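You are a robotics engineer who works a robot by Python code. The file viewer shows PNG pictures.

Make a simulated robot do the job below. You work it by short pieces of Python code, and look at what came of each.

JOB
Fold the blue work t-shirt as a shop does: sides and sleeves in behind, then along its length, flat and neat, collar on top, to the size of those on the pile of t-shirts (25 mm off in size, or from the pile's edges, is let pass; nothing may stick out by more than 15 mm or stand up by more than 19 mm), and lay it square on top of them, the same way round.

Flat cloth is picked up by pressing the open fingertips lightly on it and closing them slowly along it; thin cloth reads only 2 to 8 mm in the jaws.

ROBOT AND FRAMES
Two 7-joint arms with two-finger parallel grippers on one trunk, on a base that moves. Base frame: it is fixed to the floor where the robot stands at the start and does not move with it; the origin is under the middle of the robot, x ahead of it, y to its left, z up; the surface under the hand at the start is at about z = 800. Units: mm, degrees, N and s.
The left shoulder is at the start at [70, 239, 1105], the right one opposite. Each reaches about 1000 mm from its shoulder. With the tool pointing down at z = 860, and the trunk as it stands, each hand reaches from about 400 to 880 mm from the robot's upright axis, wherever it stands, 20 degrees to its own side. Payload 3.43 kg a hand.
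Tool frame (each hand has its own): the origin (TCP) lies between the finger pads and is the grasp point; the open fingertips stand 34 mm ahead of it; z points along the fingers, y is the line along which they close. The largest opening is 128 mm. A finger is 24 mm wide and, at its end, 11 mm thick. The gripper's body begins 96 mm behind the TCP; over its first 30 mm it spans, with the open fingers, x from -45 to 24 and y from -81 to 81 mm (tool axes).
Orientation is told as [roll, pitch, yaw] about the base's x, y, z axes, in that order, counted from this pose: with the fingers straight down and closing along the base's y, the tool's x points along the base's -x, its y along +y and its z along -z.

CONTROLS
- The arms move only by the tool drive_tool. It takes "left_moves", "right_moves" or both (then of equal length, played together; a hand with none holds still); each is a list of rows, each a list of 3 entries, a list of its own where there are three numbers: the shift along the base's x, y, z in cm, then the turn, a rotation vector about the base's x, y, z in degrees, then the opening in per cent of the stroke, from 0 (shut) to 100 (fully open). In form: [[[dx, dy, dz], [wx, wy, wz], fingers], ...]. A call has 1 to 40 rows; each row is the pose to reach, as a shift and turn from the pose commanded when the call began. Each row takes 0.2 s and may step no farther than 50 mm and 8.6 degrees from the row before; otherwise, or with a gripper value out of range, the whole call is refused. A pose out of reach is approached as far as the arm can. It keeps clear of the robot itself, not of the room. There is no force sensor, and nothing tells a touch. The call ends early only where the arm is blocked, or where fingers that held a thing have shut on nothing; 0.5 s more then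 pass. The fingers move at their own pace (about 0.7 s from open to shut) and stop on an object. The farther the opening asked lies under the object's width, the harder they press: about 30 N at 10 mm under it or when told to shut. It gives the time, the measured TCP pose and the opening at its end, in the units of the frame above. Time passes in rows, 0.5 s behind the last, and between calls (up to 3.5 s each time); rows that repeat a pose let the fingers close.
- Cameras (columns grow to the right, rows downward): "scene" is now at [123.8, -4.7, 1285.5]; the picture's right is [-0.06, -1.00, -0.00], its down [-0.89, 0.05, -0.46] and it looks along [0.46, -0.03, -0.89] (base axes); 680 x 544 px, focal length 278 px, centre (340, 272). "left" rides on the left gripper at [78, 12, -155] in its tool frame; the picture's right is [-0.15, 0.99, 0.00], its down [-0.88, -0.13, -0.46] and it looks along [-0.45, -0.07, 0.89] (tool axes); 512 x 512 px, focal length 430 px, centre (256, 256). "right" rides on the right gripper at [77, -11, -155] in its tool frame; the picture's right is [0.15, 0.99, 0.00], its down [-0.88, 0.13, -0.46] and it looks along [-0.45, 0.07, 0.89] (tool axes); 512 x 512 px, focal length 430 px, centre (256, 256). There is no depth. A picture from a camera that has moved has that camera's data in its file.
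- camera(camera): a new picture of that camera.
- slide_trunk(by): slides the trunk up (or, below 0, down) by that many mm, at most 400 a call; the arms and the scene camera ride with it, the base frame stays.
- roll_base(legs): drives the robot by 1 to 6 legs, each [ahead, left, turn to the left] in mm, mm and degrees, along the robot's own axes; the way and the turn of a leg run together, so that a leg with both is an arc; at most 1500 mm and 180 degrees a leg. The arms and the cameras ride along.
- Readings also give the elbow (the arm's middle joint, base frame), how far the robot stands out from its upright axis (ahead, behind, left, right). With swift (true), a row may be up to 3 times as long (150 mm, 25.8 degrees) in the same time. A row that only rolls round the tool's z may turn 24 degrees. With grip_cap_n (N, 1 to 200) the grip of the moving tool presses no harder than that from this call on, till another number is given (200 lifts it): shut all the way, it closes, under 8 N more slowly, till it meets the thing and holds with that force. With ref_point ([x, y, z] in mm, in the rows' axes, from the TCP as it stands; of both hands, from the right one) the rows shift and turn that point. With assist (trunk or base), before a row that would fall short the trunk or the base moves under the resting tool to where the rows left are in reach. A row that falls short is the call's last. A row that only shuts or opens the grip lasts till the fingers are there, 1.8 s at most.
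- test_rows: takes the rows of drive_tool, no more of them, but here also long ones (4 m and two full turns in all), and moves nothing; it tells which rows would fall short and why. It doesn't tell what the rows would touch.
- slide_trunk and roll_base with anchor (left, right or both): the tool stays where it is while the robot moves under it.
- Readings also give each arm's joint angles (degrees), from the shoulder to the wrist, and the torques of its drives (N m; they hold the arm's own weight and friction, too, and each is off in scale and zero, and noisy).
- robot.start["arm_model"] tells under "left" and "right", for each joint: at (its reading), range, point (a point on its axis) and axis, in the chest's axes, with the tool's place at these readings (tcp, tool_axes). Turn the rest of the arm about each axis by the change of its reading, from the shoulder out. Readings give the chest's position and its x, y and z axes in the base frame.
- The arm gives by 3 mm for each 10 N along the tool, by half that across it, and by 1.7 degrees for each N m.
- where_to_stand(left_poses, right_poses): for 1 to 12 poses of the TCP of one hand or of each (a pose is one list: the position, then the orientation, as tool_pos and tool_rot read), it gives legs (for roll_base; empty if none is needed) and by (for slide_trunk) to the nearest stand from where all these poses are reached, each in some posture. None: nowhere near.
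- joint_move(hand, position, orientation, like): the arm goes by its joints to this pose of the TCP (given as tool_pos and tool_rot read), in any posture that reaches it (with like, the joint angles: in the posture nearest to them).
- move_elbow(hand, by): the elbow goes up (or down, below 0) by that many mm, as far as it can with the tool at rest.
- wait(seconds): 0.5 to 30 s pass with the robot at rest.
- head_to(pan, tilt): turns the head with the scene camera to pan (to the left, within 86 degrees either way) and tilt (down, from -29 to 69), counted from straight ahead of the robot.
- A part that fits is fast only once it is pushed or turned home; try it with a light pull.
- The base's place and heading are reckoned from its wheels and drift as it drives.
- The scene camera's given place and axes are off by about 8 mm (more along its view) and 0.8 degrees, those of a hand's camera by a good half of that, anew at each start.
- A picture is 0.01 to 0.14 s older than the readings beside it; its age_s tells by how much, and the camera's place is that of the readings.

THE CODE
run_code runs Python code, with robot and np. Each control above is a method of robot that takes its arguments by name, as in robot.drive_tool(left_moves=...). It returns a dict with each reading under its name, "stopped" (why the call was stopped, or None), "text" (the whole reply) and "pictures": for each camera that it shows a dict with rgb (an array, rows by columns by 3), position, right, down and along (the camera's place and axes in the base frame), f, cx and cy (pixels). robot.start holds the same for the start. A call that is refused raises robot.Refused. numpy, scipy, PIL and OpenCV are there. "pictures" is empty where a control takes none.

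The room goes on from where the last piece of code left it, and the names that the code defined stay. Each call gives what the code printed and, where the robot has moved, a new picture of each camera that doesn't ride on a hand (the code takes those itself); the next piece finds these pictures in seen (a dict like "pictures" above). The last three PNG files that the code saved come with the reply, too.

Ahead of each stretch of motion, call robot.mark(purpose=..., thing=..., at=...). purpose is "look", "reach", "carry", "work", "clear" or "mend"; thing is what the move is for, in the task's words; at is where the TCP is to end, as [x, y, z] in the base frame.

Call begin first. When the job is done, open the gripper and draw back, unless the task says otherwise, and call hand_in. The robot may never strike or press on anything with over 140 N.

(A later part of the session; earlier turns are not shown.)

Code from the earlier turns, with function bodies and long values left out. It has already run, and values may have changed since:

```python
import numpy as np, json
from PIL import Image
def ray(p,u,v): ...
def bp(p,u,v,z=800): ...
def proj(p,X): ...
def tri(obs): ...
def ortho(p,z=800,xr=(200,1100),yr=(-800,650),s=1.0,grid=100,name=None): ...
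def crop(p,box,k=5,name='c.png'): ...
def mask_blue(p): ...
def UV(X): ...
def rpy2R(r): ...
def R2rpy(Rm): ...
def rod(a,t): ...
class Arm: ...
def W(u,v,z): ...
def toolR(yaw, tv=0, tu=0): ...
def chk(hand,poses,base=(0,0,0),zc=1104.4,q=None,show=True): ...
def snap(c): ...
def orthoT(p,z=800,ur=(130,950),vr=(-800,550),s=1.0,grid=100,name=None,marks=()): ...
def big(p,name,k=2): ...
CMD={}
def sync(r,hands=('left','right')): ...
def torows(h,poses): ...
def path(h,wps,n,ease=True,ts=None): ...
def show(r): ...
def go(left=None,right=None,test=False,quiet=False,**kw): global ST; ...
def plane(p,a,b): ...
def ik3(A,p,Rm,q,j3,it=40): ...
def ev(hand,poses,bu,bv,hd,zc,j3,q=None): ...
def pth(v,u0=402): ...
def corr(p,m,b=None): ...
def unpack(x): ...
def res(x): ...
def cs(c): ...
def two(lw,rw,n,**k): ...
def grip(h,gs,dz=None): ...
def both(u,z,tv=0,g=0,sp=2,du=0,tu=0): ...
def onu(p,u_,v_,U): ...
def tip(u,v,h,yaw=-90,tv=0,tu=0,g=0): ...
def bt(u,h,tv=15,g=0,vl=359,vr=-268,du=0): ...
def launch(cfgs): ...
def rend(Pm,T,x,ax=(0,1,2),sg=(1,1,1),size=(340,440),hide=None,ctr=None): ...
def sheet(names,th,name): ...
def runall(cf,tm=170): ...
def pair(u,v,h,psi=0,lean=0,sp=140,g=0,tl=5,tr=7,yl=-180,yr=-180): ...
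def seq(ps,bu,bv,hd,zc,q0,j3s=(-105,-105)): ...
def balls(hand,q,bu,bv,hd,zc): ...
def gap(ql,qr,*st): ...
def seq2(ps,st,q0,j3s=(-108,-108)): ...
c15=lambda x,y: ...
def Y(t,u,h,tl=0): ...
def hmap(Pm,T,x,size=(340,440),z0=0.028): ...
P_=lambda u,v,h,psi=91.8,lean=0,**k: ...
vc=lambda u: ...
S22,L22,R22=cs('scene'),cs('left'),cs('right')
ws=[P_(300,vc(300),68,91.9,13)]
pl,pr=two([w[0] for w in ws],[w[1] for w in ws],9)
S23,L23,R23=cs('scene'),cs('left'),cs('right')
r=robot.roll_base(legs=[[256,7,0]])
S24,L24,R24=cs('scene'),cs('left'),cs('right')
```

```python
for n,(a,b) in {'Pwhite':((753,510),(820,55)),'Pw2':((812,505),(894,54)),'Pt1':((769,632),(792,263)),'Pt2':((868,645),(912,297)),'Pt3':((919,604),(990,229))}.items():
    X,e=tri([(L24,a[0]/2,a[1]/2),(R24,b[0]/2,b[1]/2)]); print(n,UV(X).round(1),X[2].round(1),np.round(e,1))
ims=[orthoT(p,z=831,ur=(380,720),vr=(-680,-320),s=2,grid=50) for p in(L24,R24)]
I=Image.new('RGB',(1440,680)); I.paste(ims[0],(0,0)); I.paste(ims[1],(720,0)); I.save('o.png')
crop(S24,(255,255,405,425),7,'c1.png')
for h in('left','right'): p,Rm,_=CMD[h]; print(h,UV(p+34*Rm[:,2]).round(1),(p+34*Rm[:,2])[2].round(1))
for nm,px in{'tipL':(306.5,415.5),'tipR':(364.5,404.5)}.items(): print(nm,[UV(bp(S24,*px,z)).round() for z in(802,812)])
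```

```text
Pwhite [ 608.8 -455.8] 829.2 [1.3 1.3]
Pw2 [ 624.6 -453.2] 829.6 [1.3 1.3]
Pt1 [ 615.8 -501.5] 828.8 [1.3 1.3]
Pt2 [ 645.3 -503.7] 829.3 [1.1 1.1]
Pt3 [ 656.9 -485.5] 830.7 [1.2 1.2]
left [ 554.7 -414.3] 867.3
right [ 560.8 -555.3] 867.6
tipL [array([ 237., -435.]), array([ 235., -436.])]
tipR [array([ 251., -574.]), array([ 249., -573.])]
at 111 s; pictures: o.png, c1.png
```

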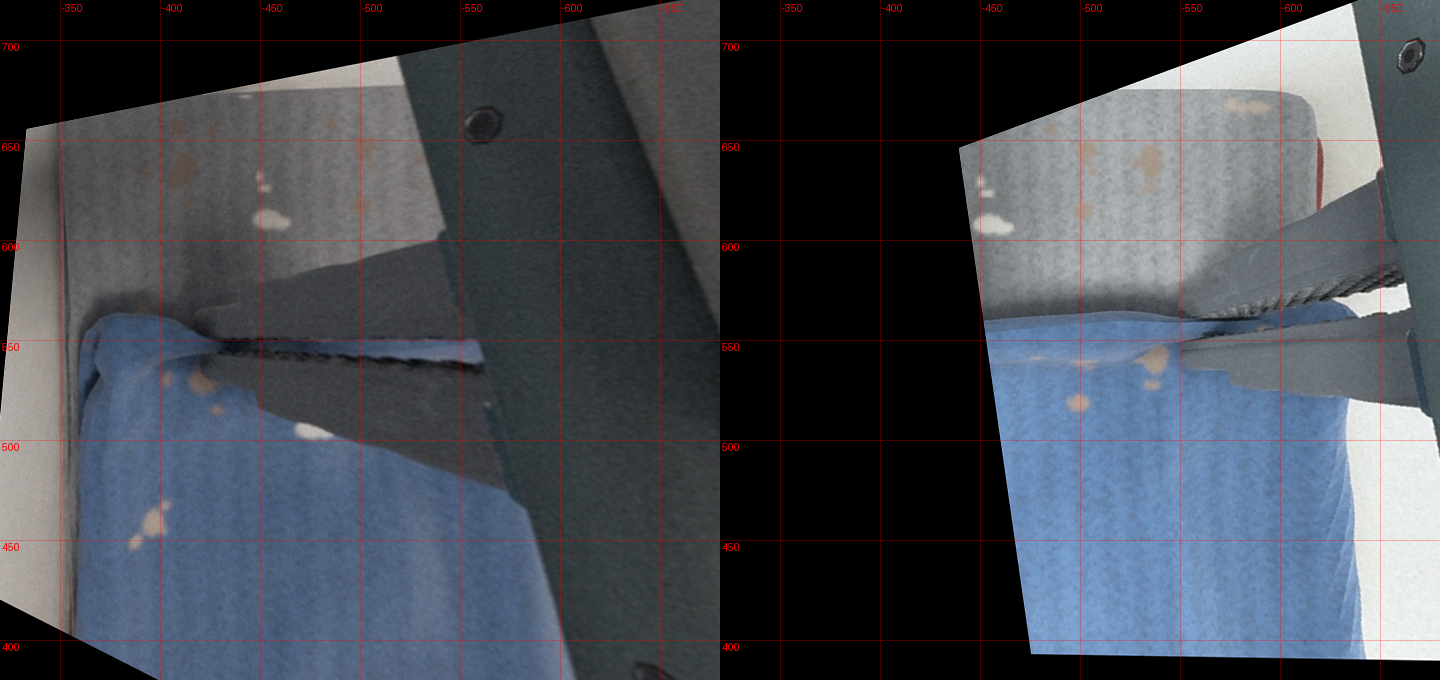

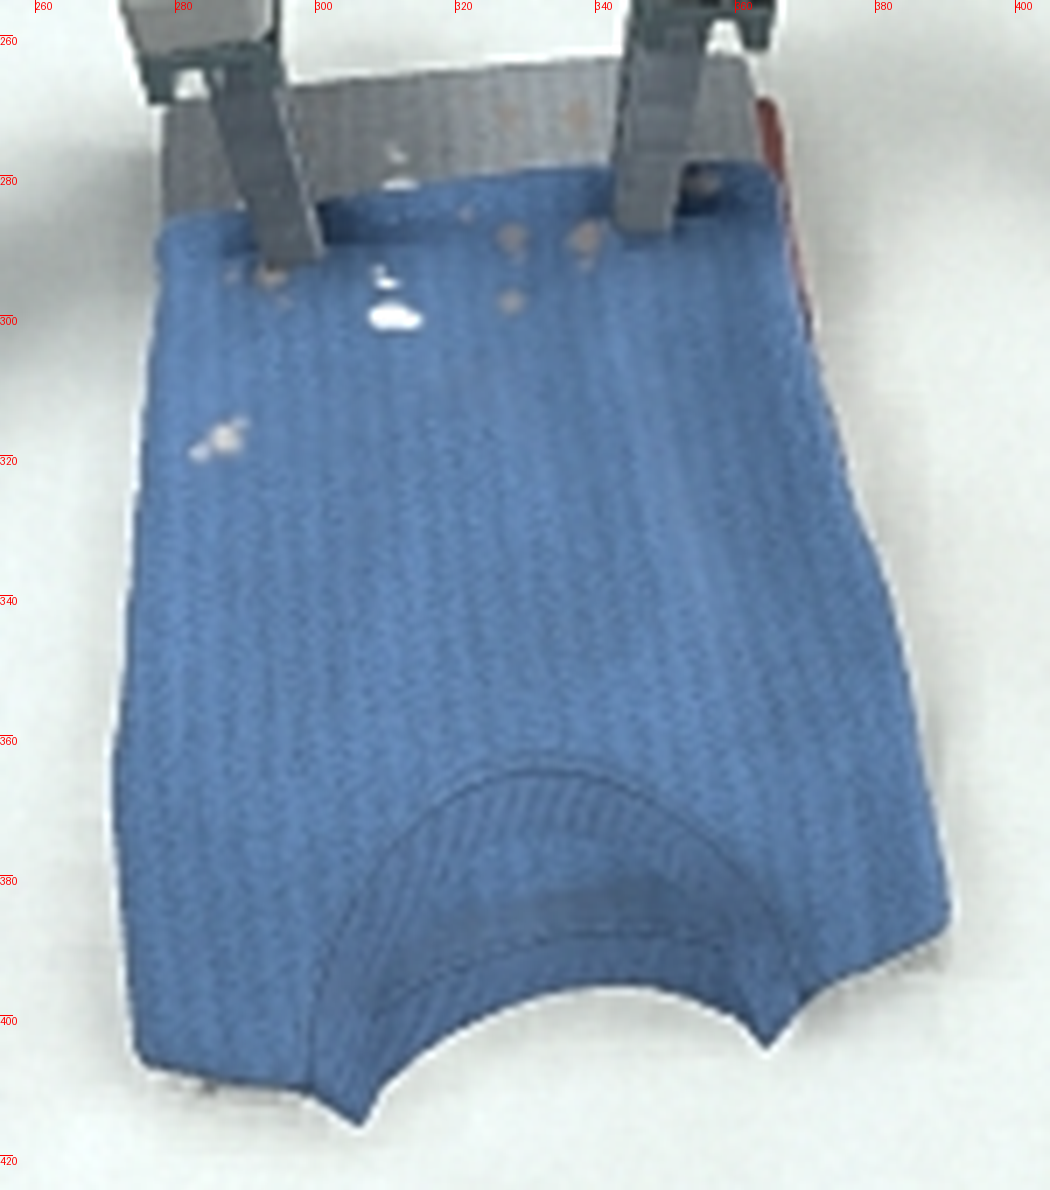

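```python
ws=[P_(600,-484.5,60,91.5,16),P_(651,-484,45,91.0,21)]
pl,pr=two([w[0] for w in ws],[w[1] for w in ws],10)
rel=P_(672,-483.5,48,91.0,10,g=42)
t=go(pl+[rel[0]],pr+[rel[1]],test=True)
if 'short' not in t['text']:
    robot.mark(purpose="carry",thing="folded blue work t-shirt onto the pile",at=list(ws[-1][0][0]))
    r=go(pl,pr)
    S25,L25,R25=cs('scene'),cs('left'),cs('right'); big(L25,'l.png'); big(R25,'r.png')
    orthoT(S25,z=843,ur=(240,760),vr=(-750,-250),s=2.2,grid=50,name='o.png')
```

```text
every row is in reach
t 113.3 stopped None stands out [850.0, 300.0, 310.0, 300.0] chest z 1327.6
left uvz [ 659.9 -410.2  880.4] meas-cmd [-1.9 -0.3  3.8] rot [-21.5, -4.4, -97.9] grip 5.8 elbow [ 440. -288. 1215.] 
   q [76.2, -0.7, -110.6, 24.1, 116.4, -86.6, -66.7] tq [31.26, -0.92, -1.11, -4.3, -0.35, 0.75, 0.09]
right uvz [ 663.  -558.3  881.2] meas-cmd [-1.4  0.6  4.7] rot [-21.6, 6.4, -102.0] grip 8.5 elbow [ 438. -689. 1194.] 
   q [71.1, -1.2, -82.2, 21.8, -90.1, 92.5, -67.1] tq [39.97, -0.1, 2.82, 0.52, -0.59, -1.23, -0.29]
at 113 s; pictures: scene, l.png, r.png, o.png
```

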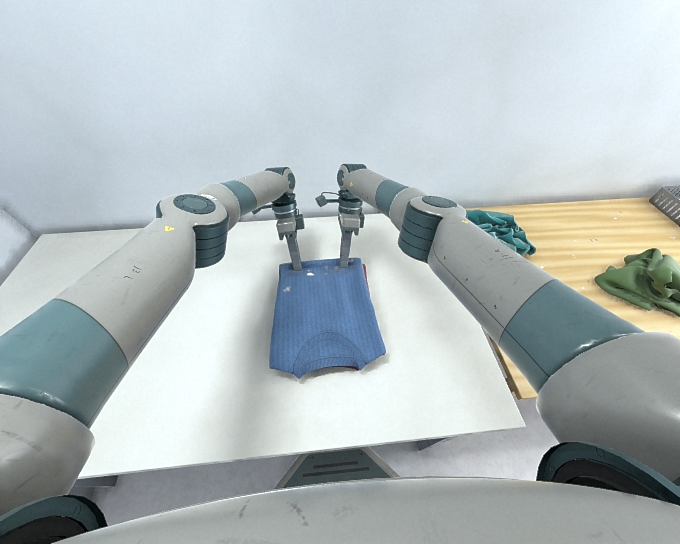

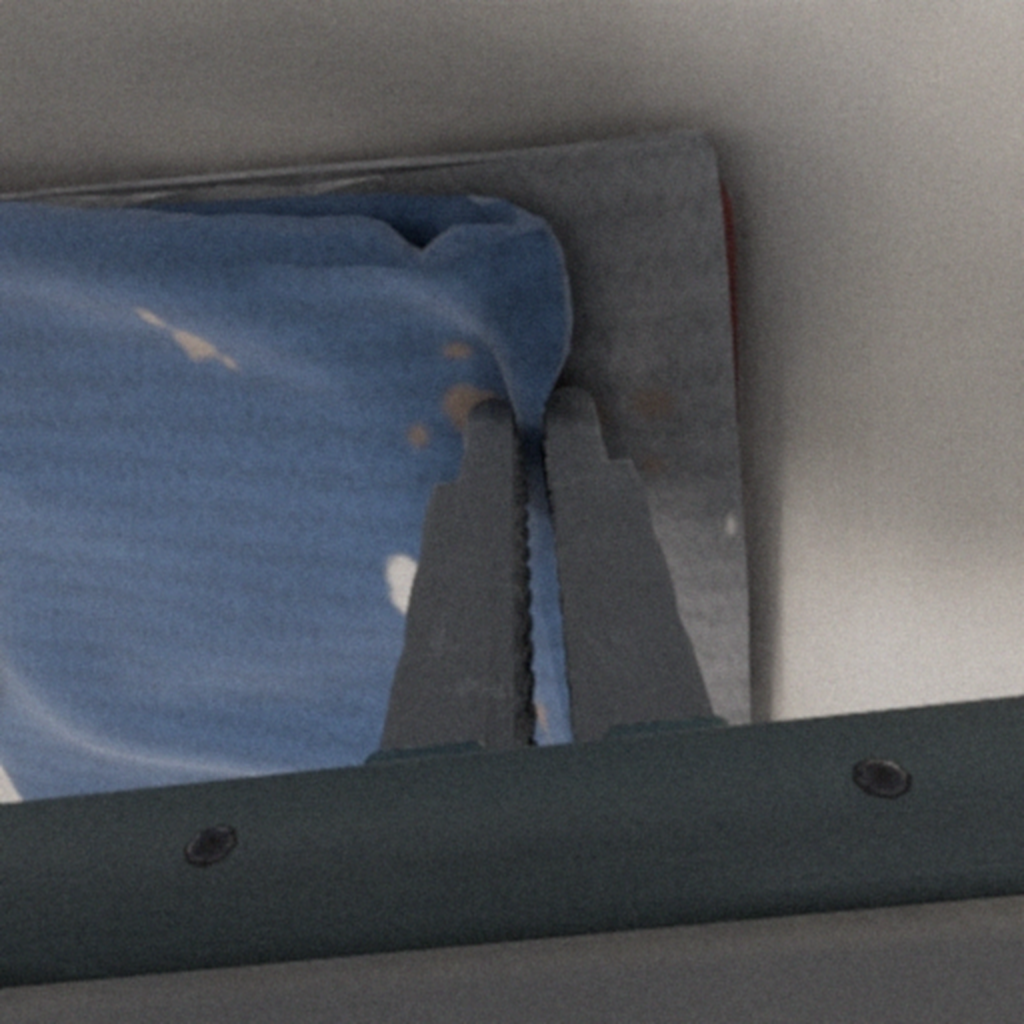

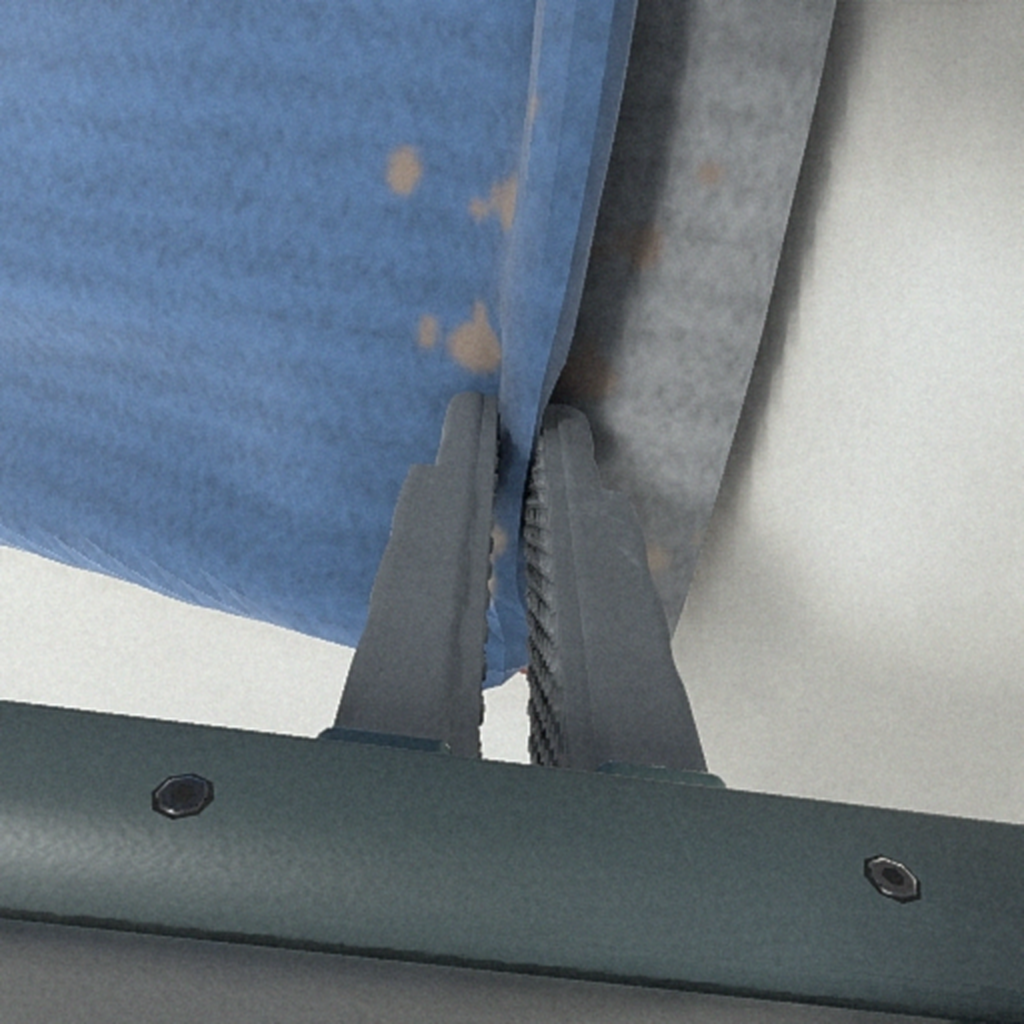

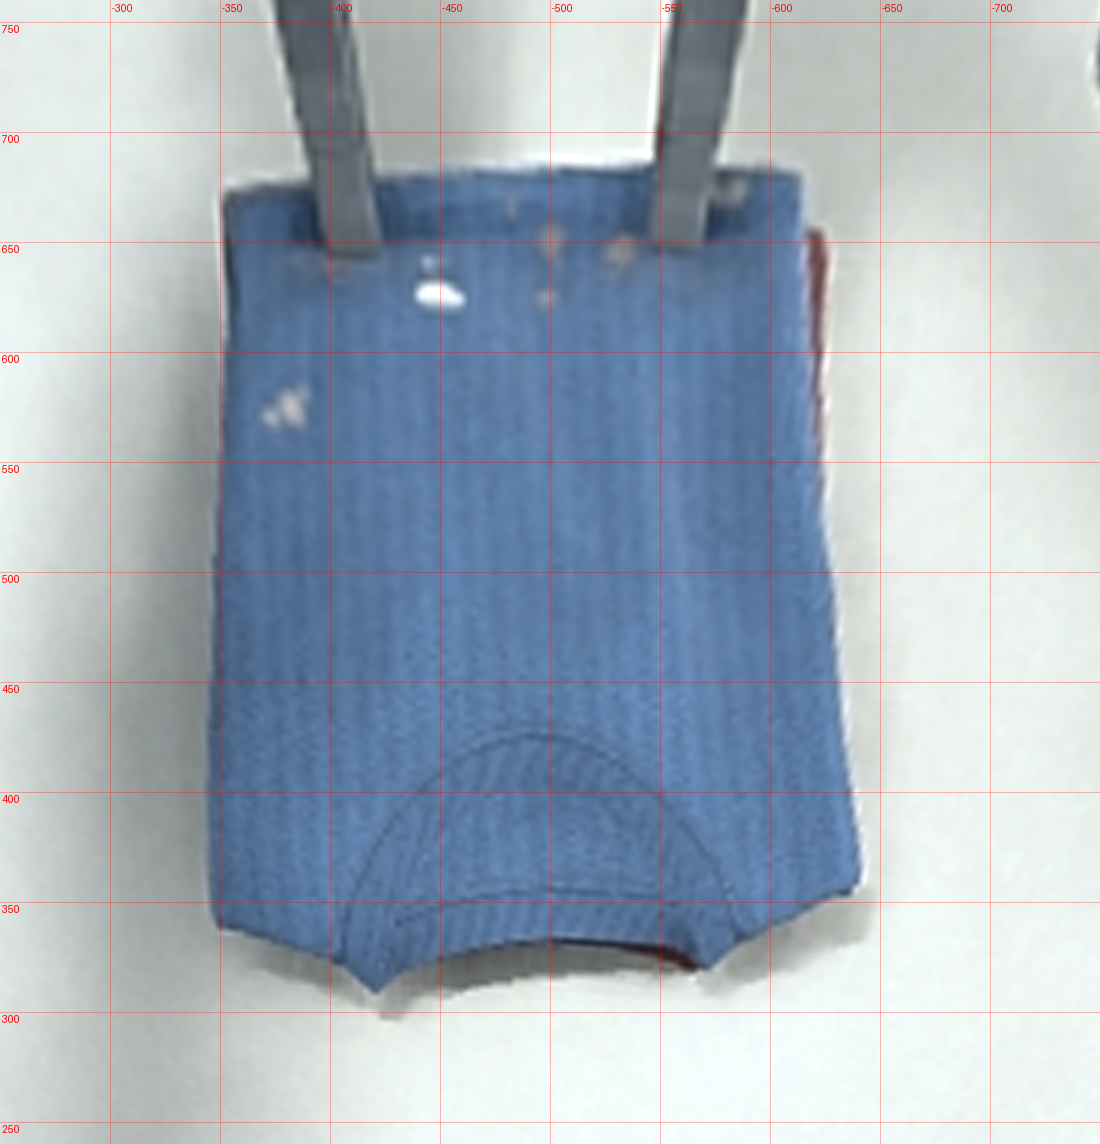

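```python
ws=[P_(651,-484,52,91,21,g=0),P_(657,-484,54,91,18,g=24),P_(668,-484,54,91,11,g=44)]
pl,pr=two([w[0] for w in ws],[w[1] for w in ws],7,ts=[0,.28,.6,1],ease=False)
t=go(pl,pr,test=True)
if 'short' not in t['text']:
    robot.mark(purpose="clear",thing="folded blue work t-shirt",at=list(ws[-1][0][0]))
    r=go(pl,pr)
    S26,L26,R26=cs('scene'),cs('left'),cs('right'); big(L26,'l.png'); big(R26,'r.png')
    orthoT(S26,z=850,ur=(240,760),vr=(-750,-250),s=2.2,grid=50,name='o.png')
```

```text
every row is in reach
t 116.2 stopped None stands out [820.0, 300.0, 360.0, 360.0] chest z 1327.6
left uvz [ 672.8 -410.2  887.7] meas-cmd [-0.4 -0.3  0.5] rot [-11.2, -4.8, -98.8] grip 43.7 elbow [ 449. -223. 1255.] 
   q [82.1, 7.8, -114.9, 47.6, 113.4, -71.4, -54.6] tq [33.72, 0.49, 2.77, -2.02, 0.51, -0.4, 0.03]
right uvz [ 674.8 -558.6  887. ] meas-cmd [-1.   0.4 -0.1] rot [-11.0, 6.7, -100.8] grip 43.9 elbow [ 438. -770. 1190.] 
   q [70.8, 9.5, -83.3, 47.5, -94.4, 84.0, -53.0] tq [44.38, -0.32, 7.5, 2.25, 0.15, -0.12, -0.09]
at 116 s; pictures: scene, l.png, r.png, o.png
```

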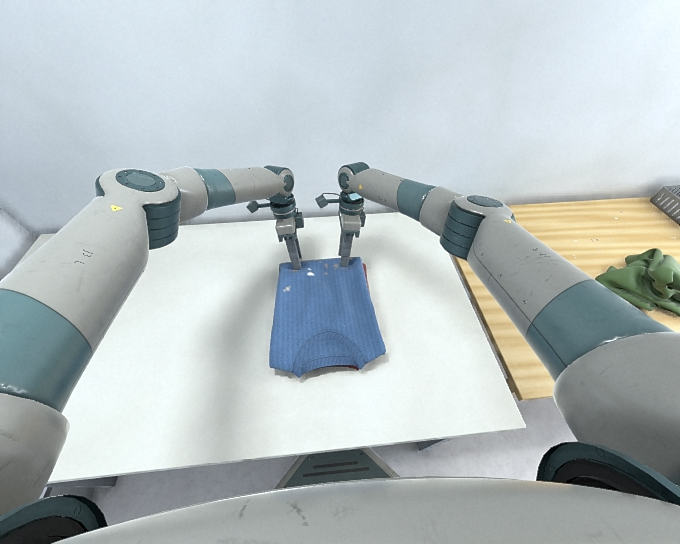

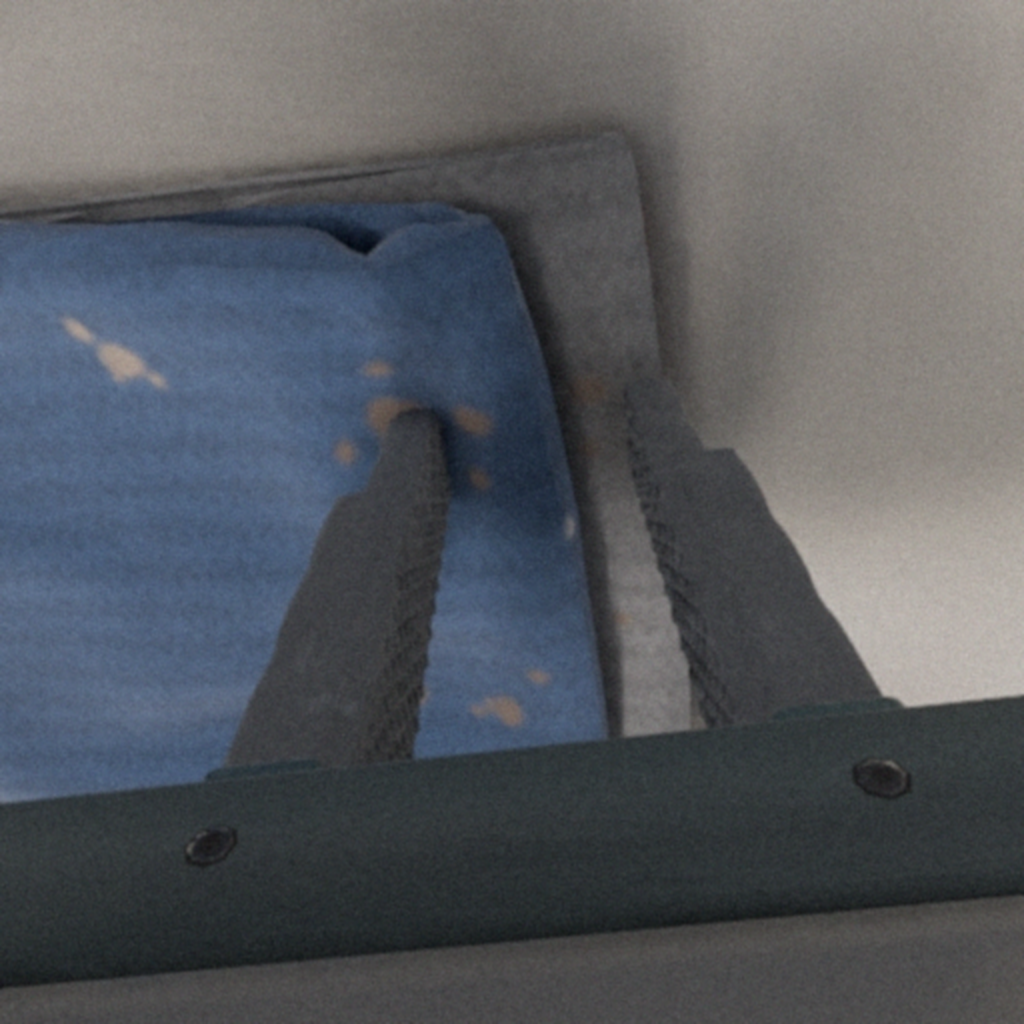

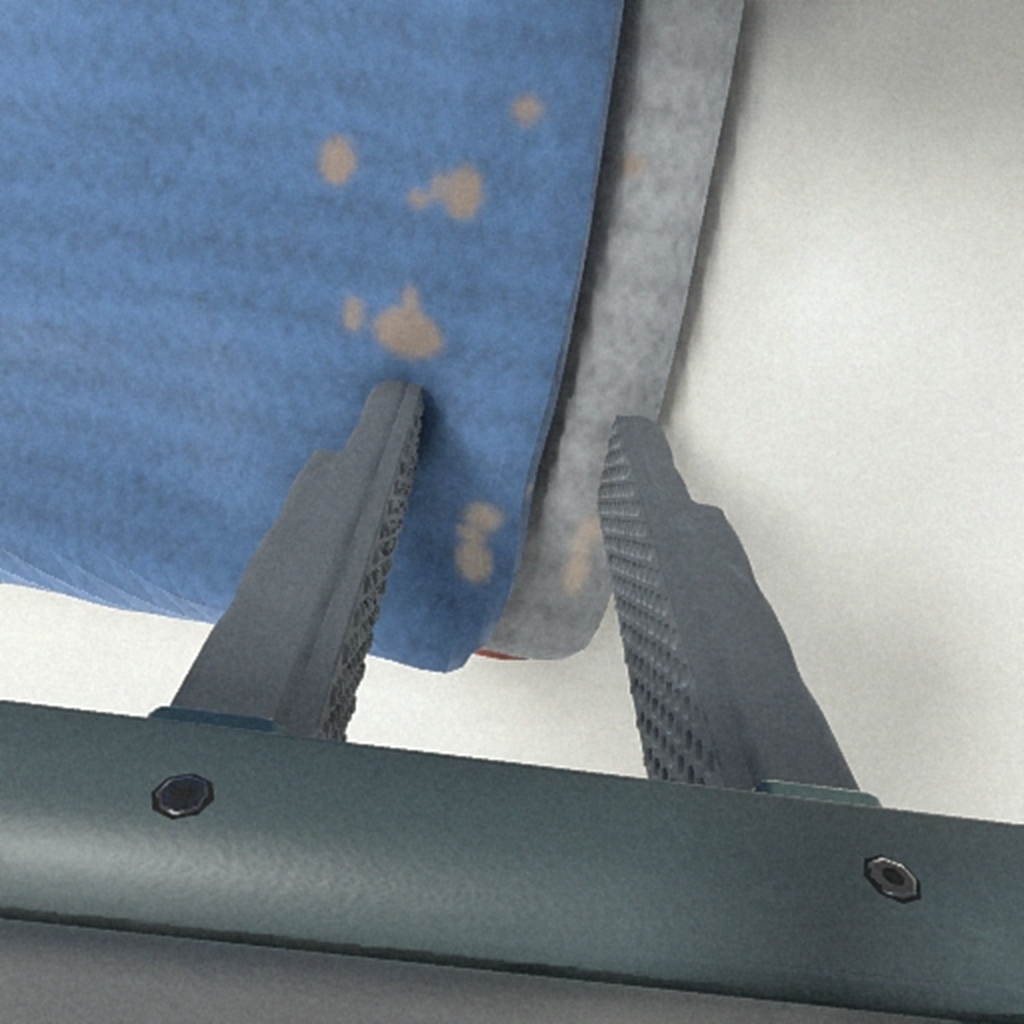

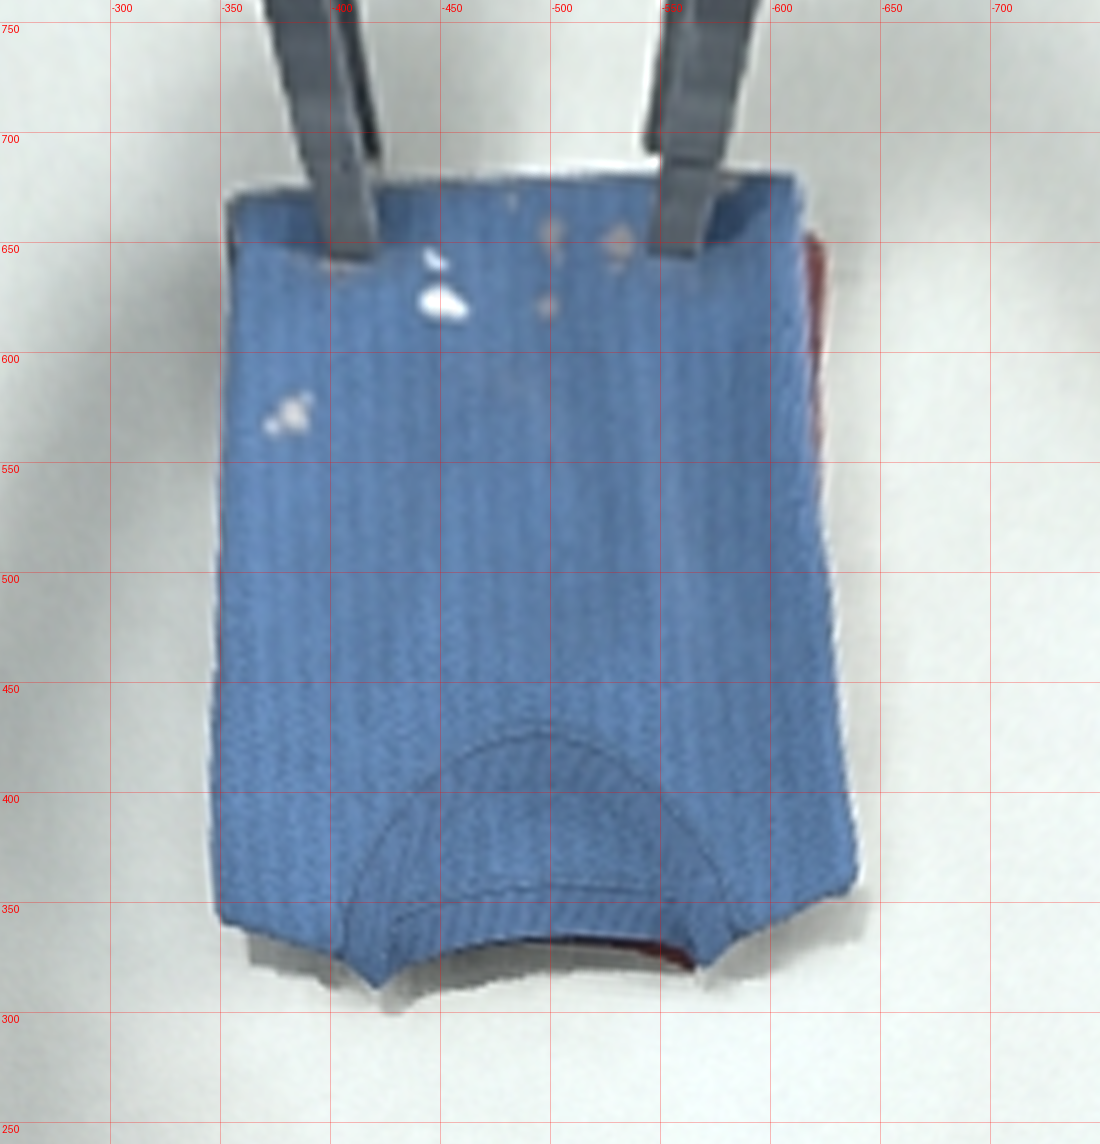

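```python
wl=[tip(668,-410,100,yaw=-89,tv=-9,tu=-4,g=60),tip(575,-375,190,yaw=-90,tv=0,tu=0,g=128)]
wr=[tip(670,-558,100,yaw=-89,tv=-9,tu=6,g=60),tip(575,-600,190,yaw=-90,tv=0,tu=0,g=128)]
pl,pr=two(wl,wr,10)
t=go(pl,pr,test=True)
if 'short' not in t['text']:
    robot.mark(purpose="clear",thing="folded blue work t-shirt",at=list(wl[-1][0]))
    r=go(pl,pr)
    S27,L27,R27=cs('scene'),cs('left'),cs('right'); big(L27,'l.png'); big(R27,'r.png')
    orthoT(S27,z=850,ur=(240,760),vr=(-750,-250),s=2.2,grid=50,name='o.png')
```

```text
every row is in reach
t 118.7 stopped None stands out [700.0, 300.0, 470.0, 490.0] chest z 1327.9
left uvz [ 574.  -374.7 1025. ] meas-cmd [-1.   0.3  1. ] rot [0.0, -0.2, -100.6] grip 128.1 elbow [ 421. -104. 1406.] 
   q [103.5, 23.9, -120.5, 97.6, 99.8, -63.9, -22.5] tq [29.78, -0.14, 5.51, -2.13, 0.45, -0.59, 0.01]
right uvz [ 573.8 -600.5 1024.6] meas-cmd [-1.2 -0.5  0.6] rot [0.3, 0.0, -100.8] grip 127.7 elbow [ 421. -905. 1258.] 
   q [79.3, 28.3, -84.4, 98.2, -99.8, 91.7, -19.9] tq [39.73, 1.19, 11.28, 2.0, 0.03, -0.04, 0.0]
at 119 s; pictures: scene, l.png, r.png, o.png
```

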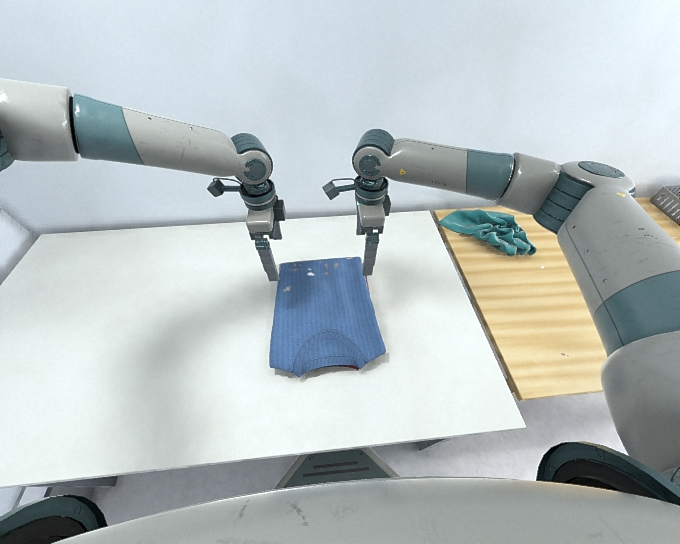

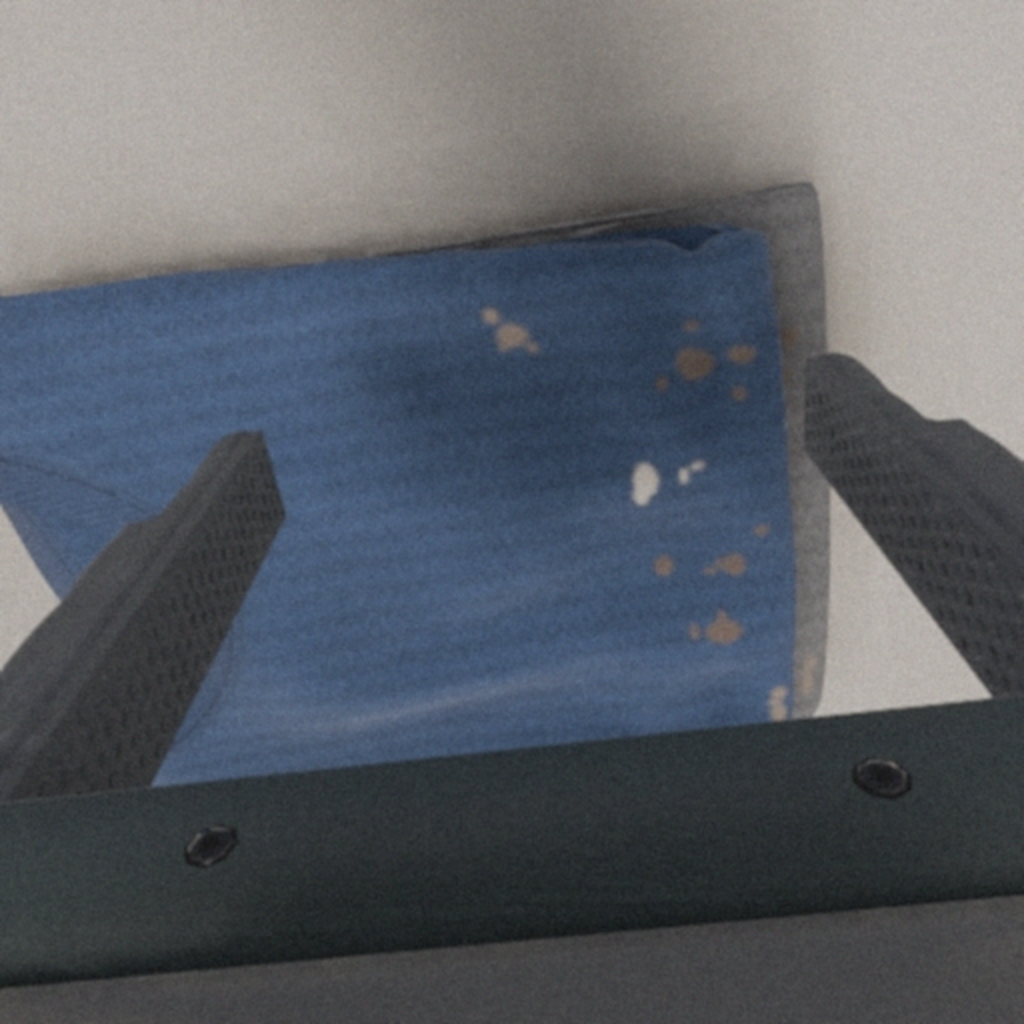

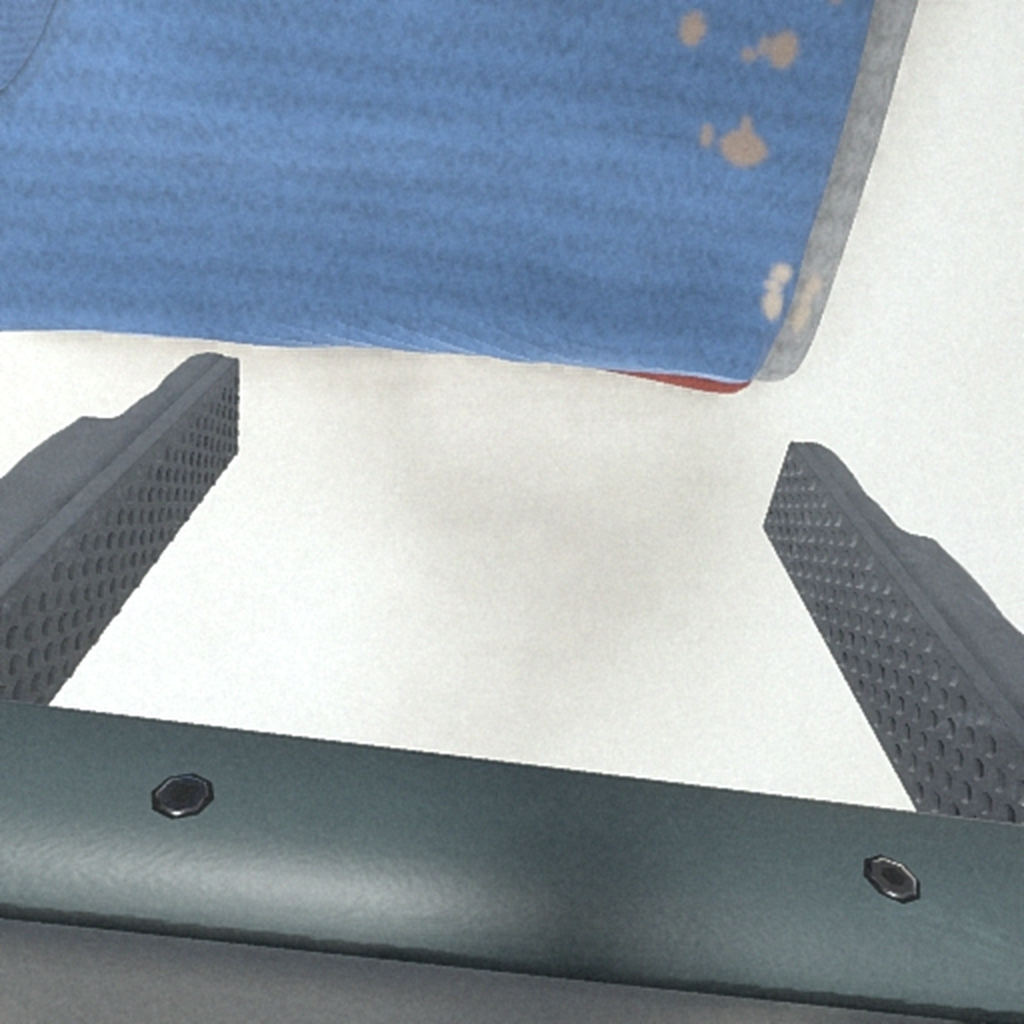

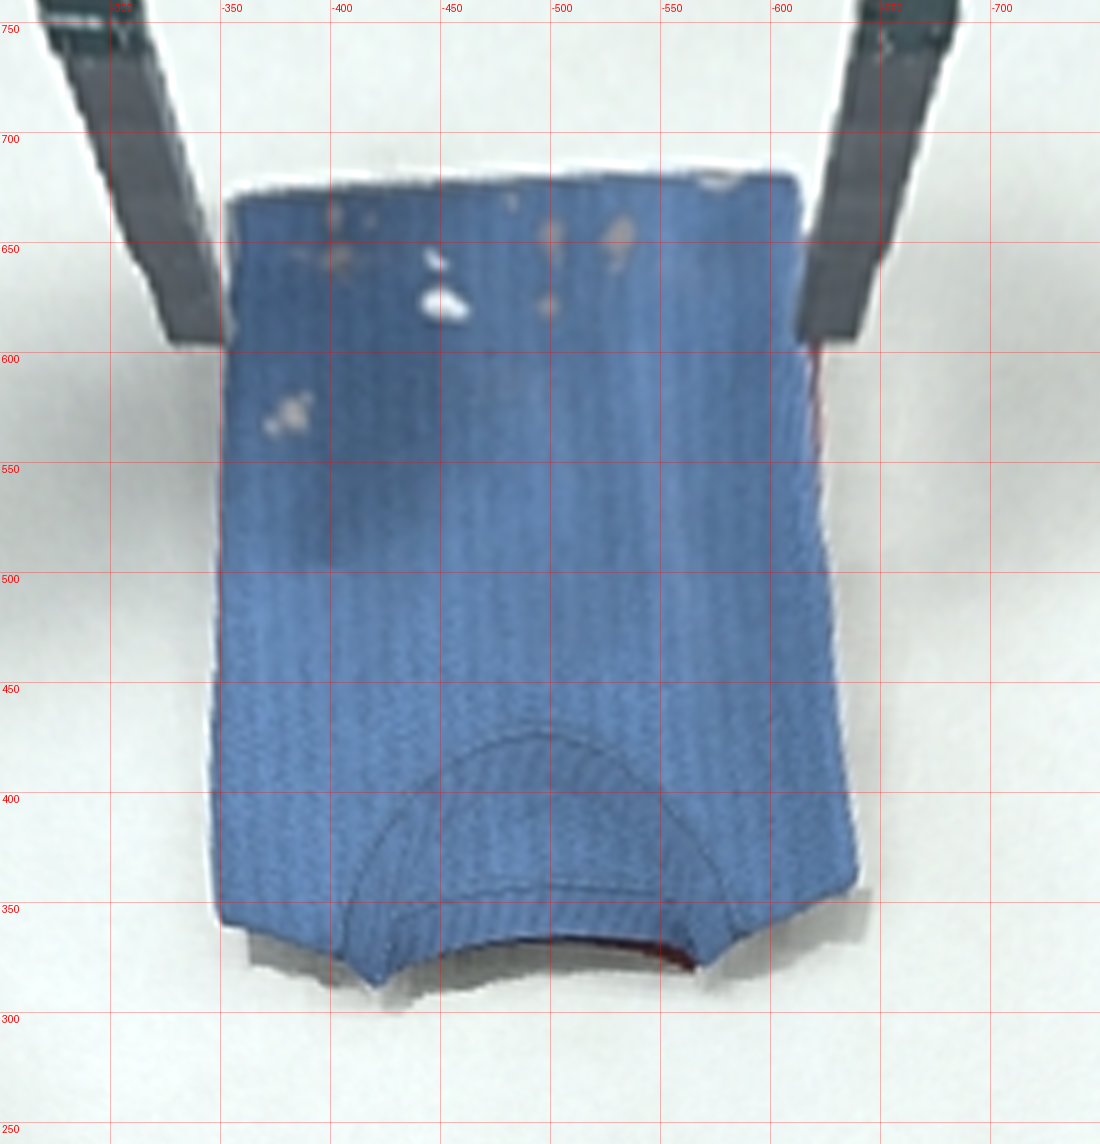

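```python
def avg(c,n=6):
    ps=[cs(c) for i in range(n)]; q=dict(ps[0]); A=np.stack([p['rgb'].astype(np.float32) for p in ps]); print(c,'noise',A.std(0).mean()); q['rgb']=np.clip(A.mean(0)+.5,0,255).astype(np.uint8); q['f32']=A.mean(0); return q
L27,R27,S27=avg('left'),avg('right'),avg('scene',3)
wl=[tip(440,-345,215,g=128)]; wr=[tip(440,-545,215,g=128)]
pl,pr=two(wl,wr,7)
t=go(pl,pr,test=True)
if 'short' not in t['text']:
    robot.mark(purpose="clear",thing="folded blue work t-shirt",at=list(wl[-1][0]))
    r=go(pl,pr)
    L28,R28=avg('left'),avg('right'); big(L28,'l.png'); big(R28,'r.png')
```

```text
left noise 3.691888
right noise 6.161369
scene noise 0.93497473
every row is in reach
t 121.4 stopped None stands out [560.0, 300.0, 530.0, 460.0] chest z 1327.7
left uvz [ 439.4 -345.  1049.4] meas-cmd [-0.6 -0.   0.4] rot [-0.1, -0.2, -100.6] grip 128.1 elbow [ 385.  -49. 1445.] 
   q [110.7, 31.9, -123.6, 125.1, 92.2, -61.8, -3.3] tq [25.2, -1.56, 4.41, -1.82, 0.24, -0.43, 0.07]
right uvz [ 438.2 -544.9 1049.6] meas-cmd [-1.8  0.1  0.6] rot [0.2, 0.0, -100.8] grip 127.7 elbow [ 430. -882. 1256.] 
   q [79.1, 24.9, -83.8, 120.3, -98.2, 96.3, 5.3] tq [34.1, 0.82, 11.3, 1.11, -0.04, -0.03, -0.14]
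left noise 6.349623
right noise 5.6670527
at 121 s; pictures: scene, l.png, r.png
```

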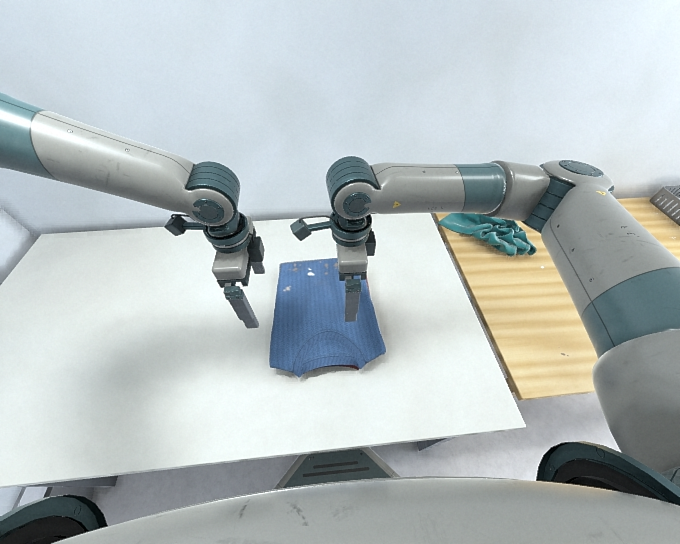

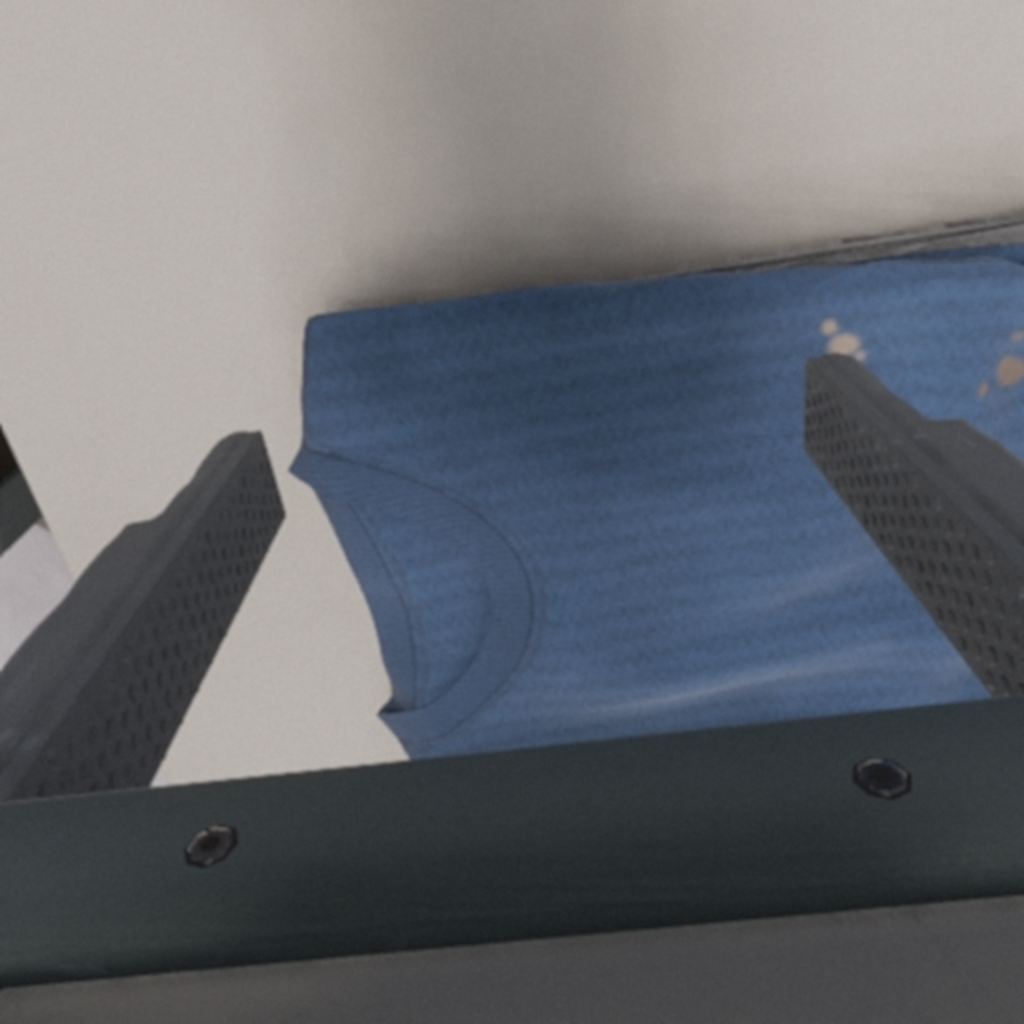

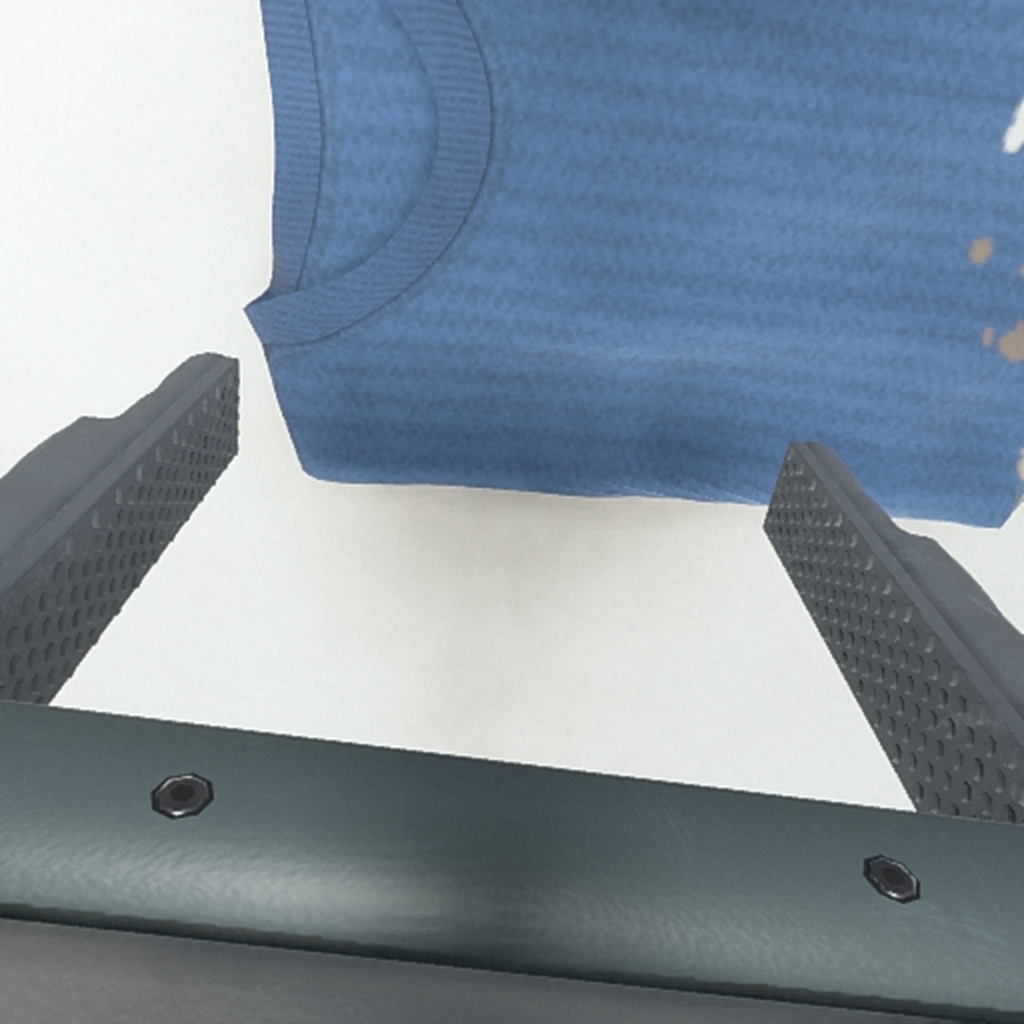

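```python
for n in ['L27','R27','S27','L28','R28']:
    p=globals().get(n)
    if p is None: print(n,'missing'); continue
    print(n, list(p.keys()), np.round(UV(np.array(p['position'])),1) if True else None, p['position'])
big(L28,'a.png'); big(R28,'b.png'); big(S27,'c.png')
```

```text
L27 ['position', 'right', 'down', 'along', 'f', 'cx', 'cy', 'age_s', 'rgb', 'f32'] [ 582.4 -294.1] [ 518.45068861 -396.19739767 1181.89421743]
R27 ['position', 'right', 'down', 'along', 'f', 'cx', 'cy', 'age_s', 'rgb', 'f32'] [ 561.6 -521.8] [ 456.07049026 -616.10278821 1177.35170126]
S27 ['position', 'right', 'down', 'along', 'f', 'cx', 'cy', 'age_s', 'rgb', 'f32'] [  93.8 -501. ] [ 8.70329586e-02 -5.09730347e+02  1.52831121e+03]
L28 ['position', 'right', 'down', 'along', 'f', 'cx', 'cy', 'age_s', 'rgb', 'f32'] [ 448.2 -264.4] [ 391.95460578 -342.29752174 1206.19892466]
R28 ['position', 'right', 'down', 'along', 'f', 'cx', 'cy', 'age_s', 'rgb', 'f32'] [ 426.2 -466.3] [ 333.16850167 -536.70213185 1202.45252921]
at 121 s; pictures: a.png, b.png, c.png
```

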